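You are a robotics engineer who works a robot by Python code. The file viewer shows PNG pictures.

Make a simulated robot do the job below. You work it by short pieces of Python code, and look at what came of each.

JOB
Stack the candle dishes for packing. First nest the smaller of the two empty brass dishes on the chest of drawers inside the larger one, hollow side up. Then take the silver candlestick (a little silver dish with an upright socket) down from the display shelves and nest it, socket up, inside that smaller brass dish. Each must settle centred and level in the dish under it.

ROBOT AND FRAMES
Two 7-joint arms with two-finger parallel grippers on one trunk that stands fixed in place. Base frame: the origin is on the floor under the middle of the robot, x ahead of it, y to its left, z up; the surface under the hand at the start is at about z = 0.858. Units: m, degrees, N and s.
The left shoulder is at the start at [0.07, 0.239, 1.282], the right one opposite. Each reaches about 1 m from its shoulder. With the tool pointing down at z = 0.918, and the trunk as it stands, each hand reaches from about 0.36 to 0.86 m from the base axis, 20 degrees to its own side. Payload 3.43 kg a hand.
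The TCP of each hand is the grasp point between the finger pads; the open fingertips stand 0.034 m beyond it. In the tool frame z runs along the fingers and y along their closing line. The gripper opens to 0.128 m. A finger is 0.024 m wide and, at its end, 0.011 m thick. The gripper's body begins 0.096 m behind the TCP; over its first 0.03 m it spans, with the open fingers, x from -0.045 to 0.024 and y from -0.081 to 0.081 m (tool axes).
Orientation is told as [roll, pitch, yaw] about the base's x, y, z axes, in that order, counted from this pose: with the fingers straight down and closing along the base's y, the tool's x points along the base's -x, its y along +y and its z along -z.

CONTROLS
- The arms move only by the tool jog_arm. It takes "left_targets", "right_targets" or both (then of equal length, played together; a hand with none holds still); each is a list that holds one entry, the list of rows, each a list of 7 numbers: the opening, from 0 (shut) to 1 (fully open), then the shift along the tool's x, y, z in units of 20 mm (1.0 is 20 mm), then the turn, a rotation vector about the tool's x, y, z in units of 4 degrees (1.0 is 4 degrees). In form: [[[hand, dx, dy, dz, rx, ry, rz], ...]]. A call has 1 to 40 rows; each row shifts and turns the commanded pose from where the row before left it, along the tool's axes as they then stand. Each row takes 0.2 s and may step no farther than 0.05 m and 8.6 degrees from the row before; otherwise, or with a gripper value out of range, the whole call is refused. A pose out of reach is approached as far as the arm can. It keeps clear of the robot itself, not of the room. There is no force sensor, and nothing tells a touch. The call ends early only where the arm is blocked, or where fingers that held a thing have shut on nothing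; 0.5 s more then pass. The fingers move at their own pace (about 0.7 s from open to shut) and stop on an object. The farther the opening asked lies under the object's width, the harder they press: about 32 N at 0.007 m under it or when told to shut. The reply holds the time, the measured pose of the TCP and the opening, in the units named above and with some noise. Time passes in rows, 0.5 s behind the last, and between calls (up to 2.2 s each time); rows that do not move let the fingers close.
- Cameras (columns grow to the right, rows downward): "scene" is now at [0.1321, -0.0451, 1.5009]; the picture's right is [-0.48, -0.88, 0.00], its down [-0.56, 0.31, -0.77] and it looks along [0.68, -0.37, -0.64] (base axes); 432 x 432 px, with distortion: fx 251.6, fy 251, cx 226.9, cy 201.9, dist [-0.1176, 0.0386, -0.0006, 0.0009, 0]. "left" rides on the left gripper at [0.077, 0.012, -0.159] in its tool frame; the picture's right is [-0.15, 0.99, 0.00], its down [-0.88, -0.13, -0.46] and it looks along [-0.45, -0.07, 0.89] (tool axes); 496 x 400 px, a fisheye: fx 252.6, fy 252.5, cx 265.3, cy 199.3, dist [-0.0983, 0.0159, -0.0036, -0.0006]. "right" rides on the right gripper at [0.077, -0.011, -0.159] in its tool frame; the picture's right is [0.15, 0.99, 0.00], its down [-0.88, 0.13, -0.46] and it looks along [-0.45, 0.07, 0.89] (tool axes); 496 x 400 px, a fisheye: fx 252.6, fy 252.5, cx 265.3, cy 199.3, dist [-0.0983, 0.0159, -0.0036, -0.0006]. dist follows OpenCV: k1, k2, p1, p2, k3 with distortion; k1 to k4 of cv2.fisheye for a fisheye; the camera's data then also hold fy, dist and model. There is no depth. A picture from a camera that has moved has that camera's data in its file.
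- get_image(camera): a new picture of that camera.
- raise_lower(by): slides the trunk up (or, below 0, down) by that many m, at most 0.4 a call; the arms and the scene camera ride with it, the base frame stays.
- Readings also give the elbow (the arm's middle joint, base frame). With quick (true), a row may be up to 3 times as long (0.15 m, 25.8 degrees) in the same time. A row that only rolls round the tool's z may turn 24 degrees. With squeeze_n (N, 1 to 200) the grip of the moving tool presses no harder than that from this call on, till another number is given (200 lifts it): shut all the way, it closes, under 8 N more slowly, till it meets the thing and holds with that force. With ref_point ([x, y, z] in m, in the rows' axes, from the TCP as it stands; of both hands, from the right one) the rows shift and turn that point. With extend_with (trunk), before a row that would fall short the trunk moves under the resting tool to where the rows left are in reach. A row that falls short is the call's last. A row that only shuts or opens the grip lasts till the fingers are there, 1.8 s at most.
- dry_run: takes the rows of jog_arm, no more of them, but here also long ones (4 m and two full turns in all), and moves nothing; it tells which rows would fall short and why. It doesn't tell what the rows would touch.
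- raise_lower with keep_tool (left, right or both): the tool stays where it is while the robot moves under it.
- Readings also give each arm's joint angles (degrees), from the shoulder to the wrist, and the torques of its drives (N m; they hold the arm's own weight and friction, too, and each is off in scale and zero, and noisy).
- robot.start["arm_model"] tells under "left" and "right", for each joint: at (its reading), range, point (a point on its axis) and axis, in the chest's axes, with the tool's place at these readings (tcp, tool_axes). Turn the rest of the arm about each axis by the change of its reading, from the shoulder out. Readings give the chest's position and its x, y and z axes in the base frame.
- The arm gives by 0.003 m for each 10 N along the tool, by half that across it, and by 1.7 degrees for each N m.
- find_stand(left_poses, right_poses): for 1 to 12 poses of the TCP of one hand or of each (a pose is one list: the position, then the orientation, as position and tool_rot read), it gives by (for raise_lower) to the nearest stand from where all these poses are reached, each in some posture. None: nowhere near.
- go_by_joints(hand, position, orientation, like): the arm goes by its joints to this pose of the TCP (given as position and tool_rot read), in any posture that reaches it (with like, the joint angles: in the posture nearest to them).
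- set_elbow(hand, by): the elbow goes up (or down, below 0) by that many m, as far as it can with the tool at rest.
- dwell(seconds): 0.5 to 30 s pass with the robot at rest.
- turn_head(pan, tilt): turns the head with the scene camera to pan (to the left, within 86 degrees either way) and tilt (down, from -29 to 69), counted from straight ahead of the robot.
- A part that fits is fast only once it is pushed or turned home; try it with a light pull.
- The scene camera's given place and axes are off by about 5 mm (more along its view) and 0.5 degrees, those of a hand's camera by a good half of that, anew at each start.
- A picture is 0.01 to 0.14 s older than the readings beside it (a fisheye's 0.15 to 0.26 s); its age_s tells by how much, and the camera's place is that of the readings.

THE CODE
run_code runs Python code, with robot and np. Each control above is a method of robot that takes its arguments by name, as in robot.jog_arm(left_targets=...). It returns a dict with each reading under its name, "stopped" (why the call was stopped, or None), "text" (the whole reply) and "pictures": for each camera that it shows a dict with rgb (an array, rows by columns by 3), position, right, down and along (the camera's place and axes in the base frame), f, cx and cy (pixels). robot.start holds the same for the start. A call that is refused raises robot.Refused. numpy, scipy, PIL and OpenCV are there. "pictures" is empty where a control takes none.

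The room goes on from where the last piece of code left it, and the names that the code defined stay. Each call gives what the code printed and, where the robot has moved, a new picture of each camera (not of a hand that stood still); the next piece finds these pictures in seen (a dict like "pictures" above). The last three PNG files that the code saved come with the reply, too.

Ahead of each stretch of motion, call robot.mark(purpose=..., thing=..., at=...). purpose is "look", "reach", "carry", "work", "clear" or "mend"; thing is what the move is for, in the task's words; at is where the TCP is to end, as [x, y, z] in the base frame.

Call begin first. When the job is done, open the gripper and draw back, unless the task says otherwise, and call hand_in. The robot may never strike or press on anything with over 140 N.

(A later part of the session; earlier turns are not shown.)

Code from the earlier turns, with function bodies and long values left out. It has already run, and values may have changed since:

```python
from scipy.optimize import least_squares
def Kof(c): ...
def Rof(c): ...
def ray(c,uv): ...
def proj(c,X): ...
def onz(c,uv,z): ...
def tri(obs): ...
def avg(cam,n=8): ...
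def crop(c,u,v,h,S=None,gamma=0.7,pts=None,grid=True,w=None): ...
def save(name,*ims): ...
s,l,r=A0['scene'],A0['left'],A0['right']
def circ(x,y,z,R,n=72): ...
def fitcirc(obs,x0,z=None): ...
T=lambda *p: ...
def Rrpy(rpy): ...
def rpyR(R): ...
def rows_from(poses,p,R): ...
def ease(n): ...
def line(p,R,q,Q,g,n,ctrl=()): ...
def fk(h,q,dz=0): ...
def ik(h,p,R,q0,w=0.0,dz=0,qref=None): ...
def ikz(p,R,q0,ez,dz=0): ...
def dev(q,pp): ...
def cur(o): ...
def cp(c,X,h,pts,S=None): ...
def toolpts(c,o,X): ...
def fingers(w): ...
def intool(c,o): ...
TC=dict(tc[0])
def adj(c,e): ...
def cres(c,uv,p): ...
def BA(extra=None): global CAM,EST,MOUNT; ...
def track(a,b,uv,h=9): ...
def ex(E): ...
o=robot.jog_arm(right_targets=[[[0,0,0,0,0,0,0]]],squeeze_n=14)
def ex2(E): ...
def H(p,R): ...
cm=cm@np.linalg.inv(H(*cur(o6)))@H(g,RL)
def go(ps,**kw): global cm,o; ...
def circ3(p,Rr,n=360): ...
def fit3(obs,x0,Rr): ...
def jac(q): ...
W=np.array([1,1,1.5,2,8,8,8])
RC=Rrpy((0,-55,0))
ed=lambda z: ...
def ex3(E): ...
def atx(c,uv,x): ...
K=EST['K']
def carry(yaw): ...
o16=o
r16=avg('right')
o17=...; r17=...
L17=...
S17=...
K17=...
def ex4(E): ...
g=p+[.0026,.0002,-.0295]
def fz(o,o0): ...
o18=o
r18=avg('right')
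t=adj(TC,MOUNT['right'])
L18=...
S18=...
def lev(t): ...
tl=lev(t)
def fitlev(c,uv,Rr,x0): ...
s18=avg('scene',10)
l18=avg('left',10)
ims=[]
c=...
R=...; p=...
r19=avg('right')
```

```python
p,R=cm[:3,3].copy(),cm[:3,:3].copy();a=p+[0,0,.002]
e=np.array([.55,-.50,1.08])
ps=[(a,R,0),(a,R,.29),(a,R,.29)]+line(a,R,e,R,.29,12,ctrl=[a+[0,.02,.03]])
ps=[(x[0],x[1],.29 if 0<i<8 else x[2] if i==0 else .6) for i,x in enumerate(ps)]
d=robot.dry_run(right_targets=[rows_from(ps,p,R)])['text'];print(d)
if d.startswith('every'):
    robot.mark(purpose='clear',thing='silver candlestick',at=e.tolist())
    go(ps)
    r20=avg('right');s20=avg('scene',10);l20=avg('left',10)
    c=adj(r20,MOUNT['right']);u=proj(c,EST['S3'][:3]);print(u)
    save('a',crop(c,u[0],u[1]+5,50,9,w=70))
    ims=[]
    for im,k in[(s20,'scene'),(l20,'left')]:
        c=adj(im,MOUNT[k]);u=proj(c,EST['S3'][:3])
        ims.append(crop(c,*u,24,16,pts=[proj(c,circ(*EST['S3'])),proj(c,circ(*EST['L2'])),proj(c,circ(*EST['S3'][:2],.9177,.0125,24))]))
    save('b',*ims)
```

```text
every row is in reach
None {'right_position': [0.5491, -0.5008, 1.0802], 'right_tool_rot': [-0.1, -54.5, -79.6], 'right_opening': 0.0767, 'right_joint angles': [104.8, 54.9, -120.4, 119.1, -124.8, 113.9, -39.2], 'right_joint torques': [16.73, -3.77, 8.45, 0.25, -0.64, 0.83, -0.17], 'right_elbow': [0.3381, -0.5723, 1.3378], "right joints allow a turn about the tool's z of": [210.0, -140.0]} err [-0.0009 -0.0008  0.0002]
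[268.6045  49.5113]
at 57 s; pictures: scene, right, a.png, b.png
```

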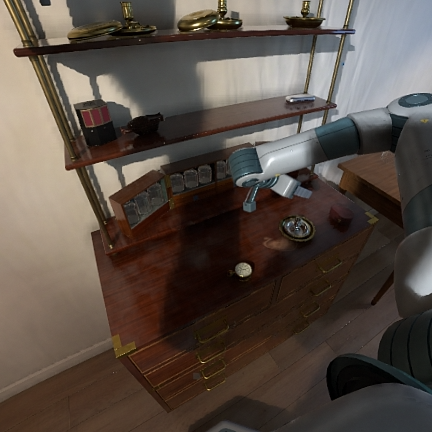

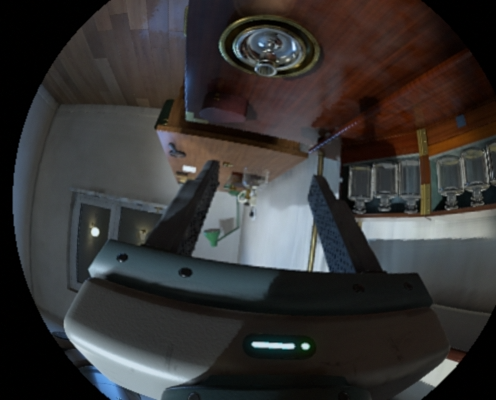

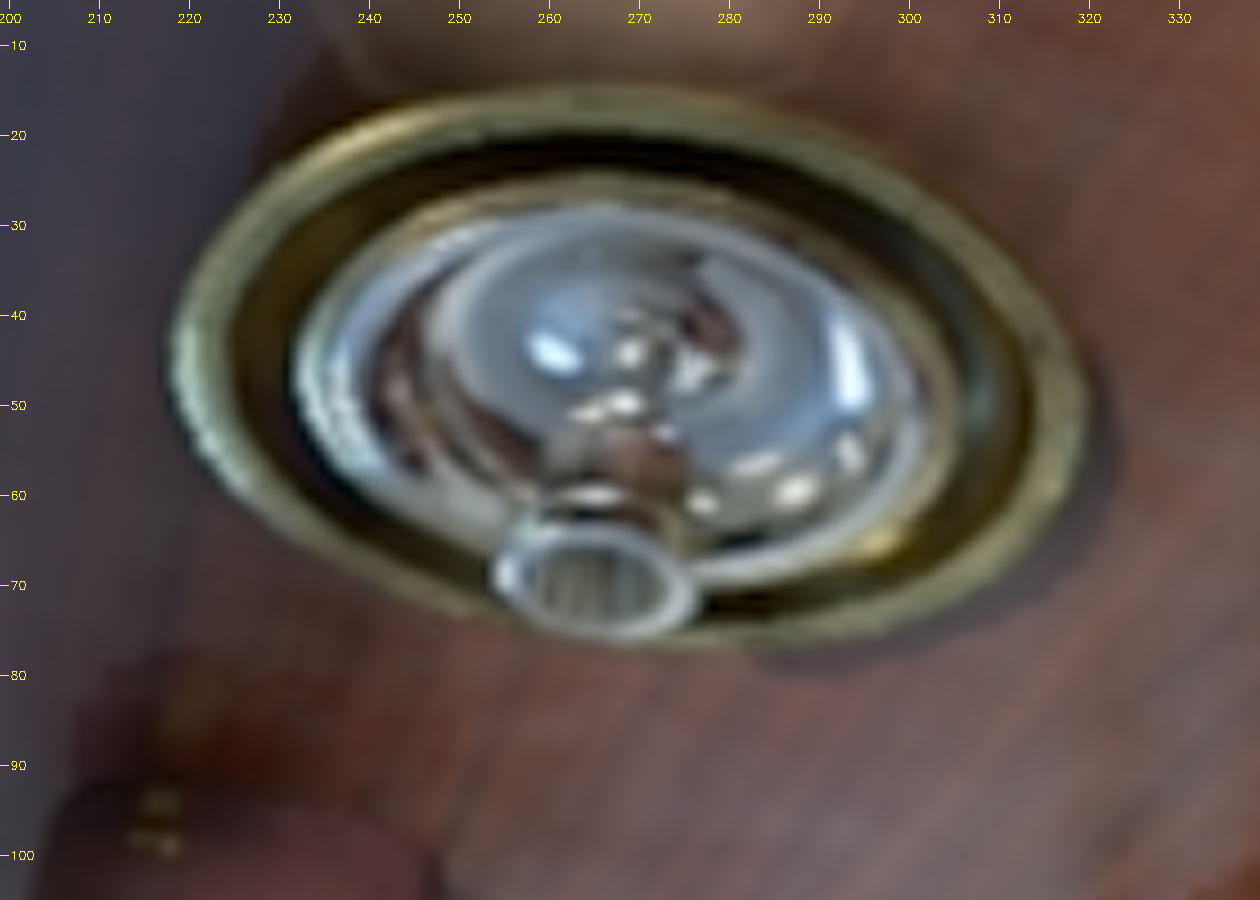

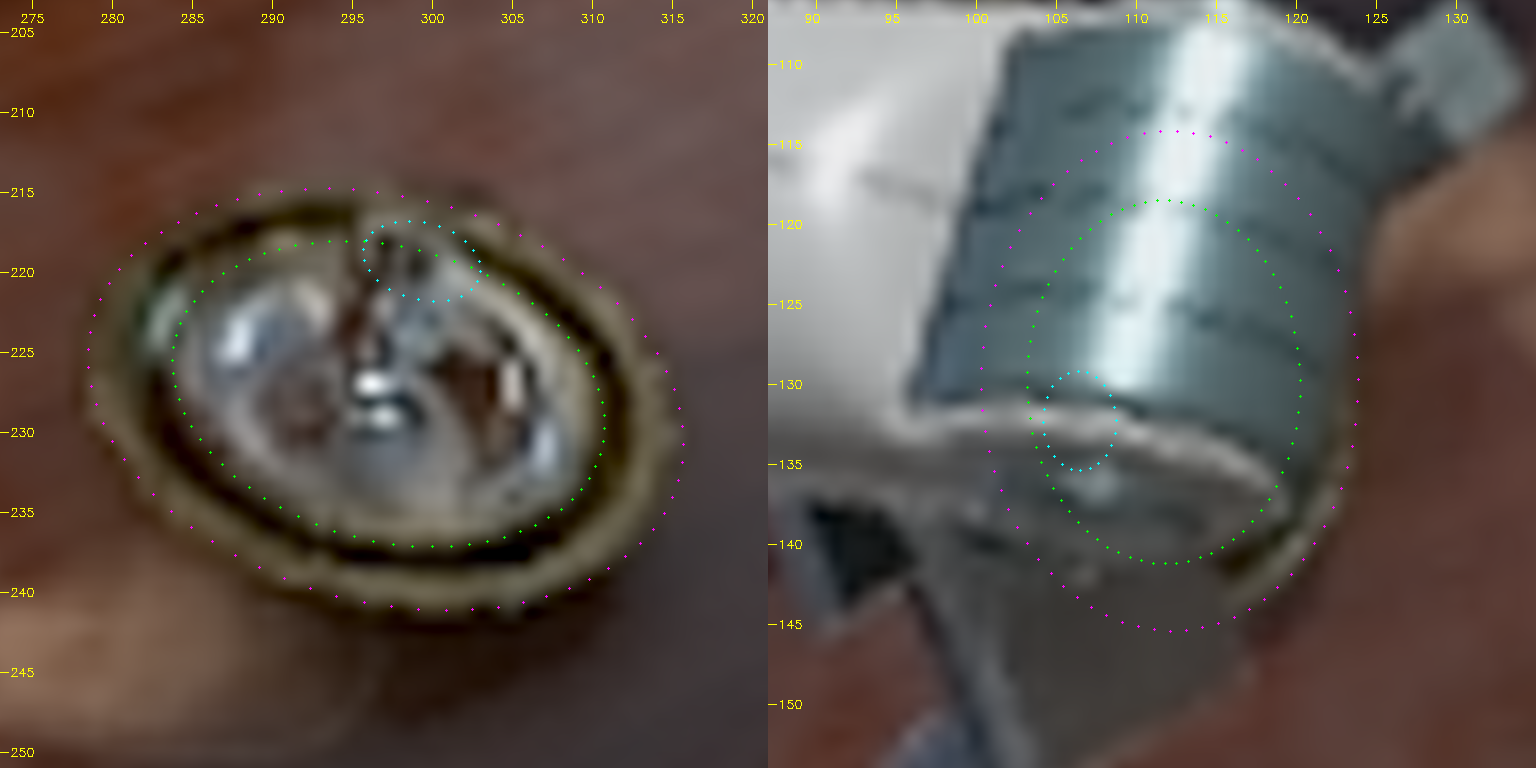

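```python
c=adj(r20,MOUNT['right']);O=[199,5]
Lf=np.array([(167,370),(195,270),(290,165),(430,102),(600,82),(760,102),(910,172),(1030,280),(1090,400),(1070,505),(990,590),(860,640),(710,653),(470,618),(320,555),(205,465)])/9+O
Sf=np.array([(291,380),(320,290),(400,218),(500,180),(610,170),(730,188),(840,242),(925,322),(962,420),(945,500),(890,556),(380,510),(315,445)])/9+O
Kf=np.array([(322,385),(348,300),(420,240),(510,208),(610,201),(720,215),(820,265),(895,340),(925,420),(905,500),(840,560),(740,589),(450,535),(365,470)])/9+O
Tf=np.array([(492,572),(520,532),(590,519),(665,545),(703,595),(680,630),(615,642),(535,620)])/9+O
for nm,uv,Rr,z in[('large',Lf,.0651,.879),('small',Sf,.0471,.879),('silver',Kf,.0425,.882),('socket',Tf,.0128,.917)]:
    print(nm,fit3([(c,uv)],[.5456,-.565,z],Rr),fitcirc([(c,uv)],[.5456,-.565,z,Rr],z=z))
save('a',crop(s,216,216,216,2,grid=False),crop(s20,216,216,216,2,grid=False))
```

```text
large (array([ 0.5447, -0.5609,  0.8837]), array([ 0.3, -0.4]), np.float64(0.48)) (array([ 0.5456, -0.5659,  0.879 ,  0.0664]), np.float64(0.48))
small (array([ 0.5448, -0.5601,  0.8854]), array([-2.9, -2.6]), np.float64(0.28)) (array([ 0.5458, -0.5659,  0.879 ,  0.049 ]), np.float64(0.56))
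silver (array([ 0.5446, -0.5609,  0.8853]), array([-2.4, -2.9]), np.float64(0.25)) (array([ 0.5453, -0.5642,  0.882 ,  0.0438]), np.float64(0.62))
socket (array([ 0.542 , -0.5411,  0.9361]), array([ 1.8, -3.3]), np.float64(0.08)) (array([ 0.5461, -0.5648,  0.917 ,  0.0141]), np.float64(0.24))
at 57 s; pictures: a.png
```

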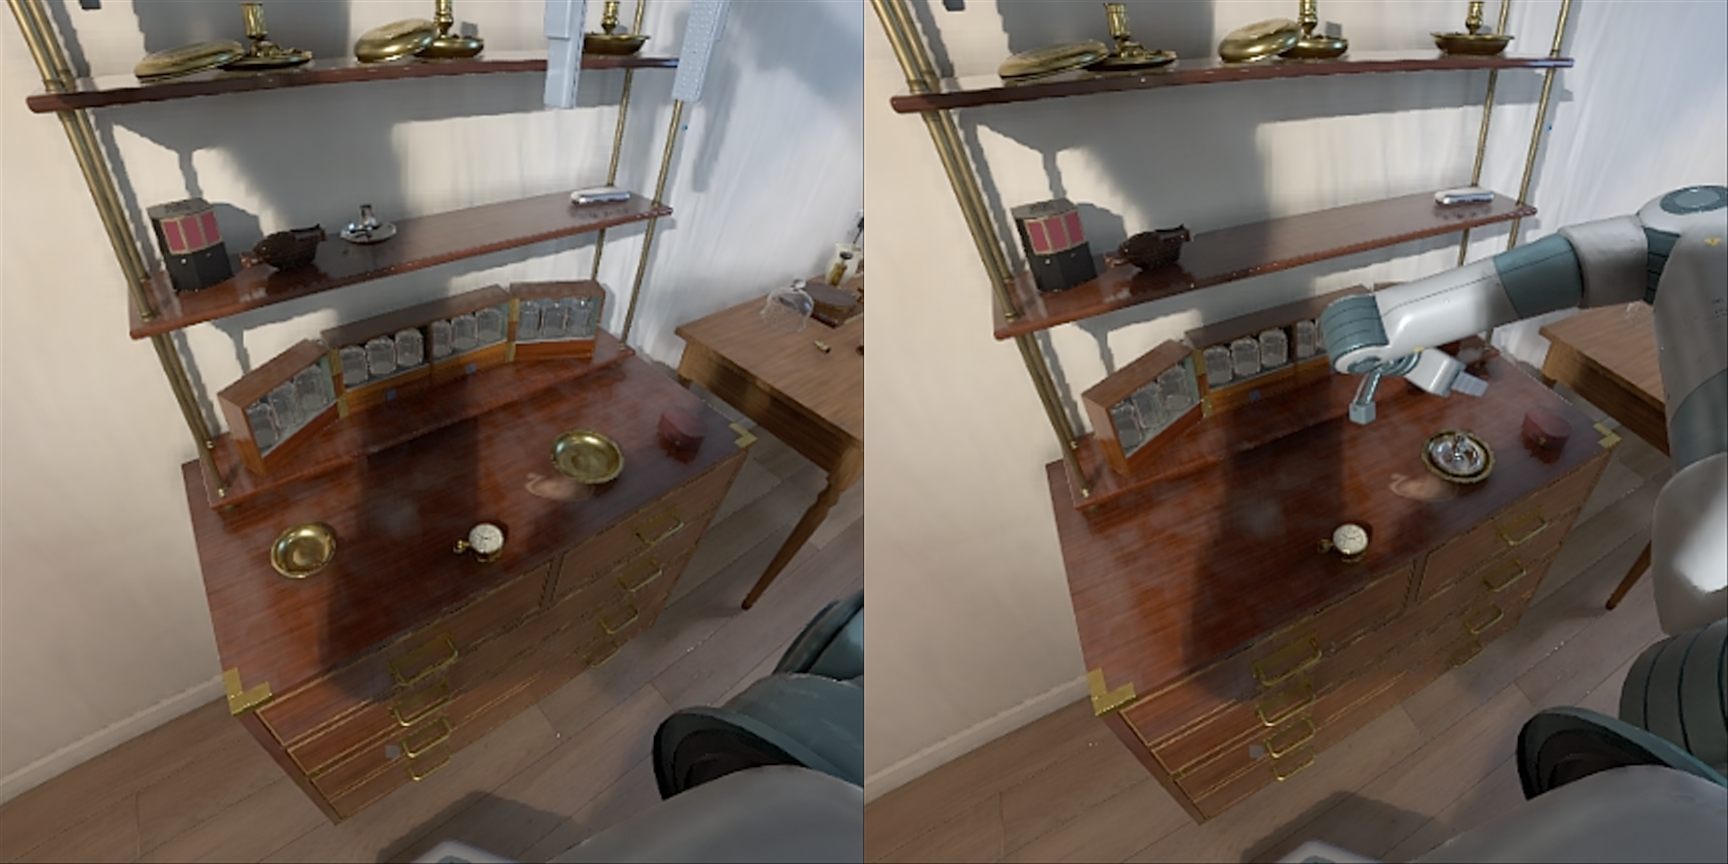

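Request:
hand_in()

```text
Handed in.
```

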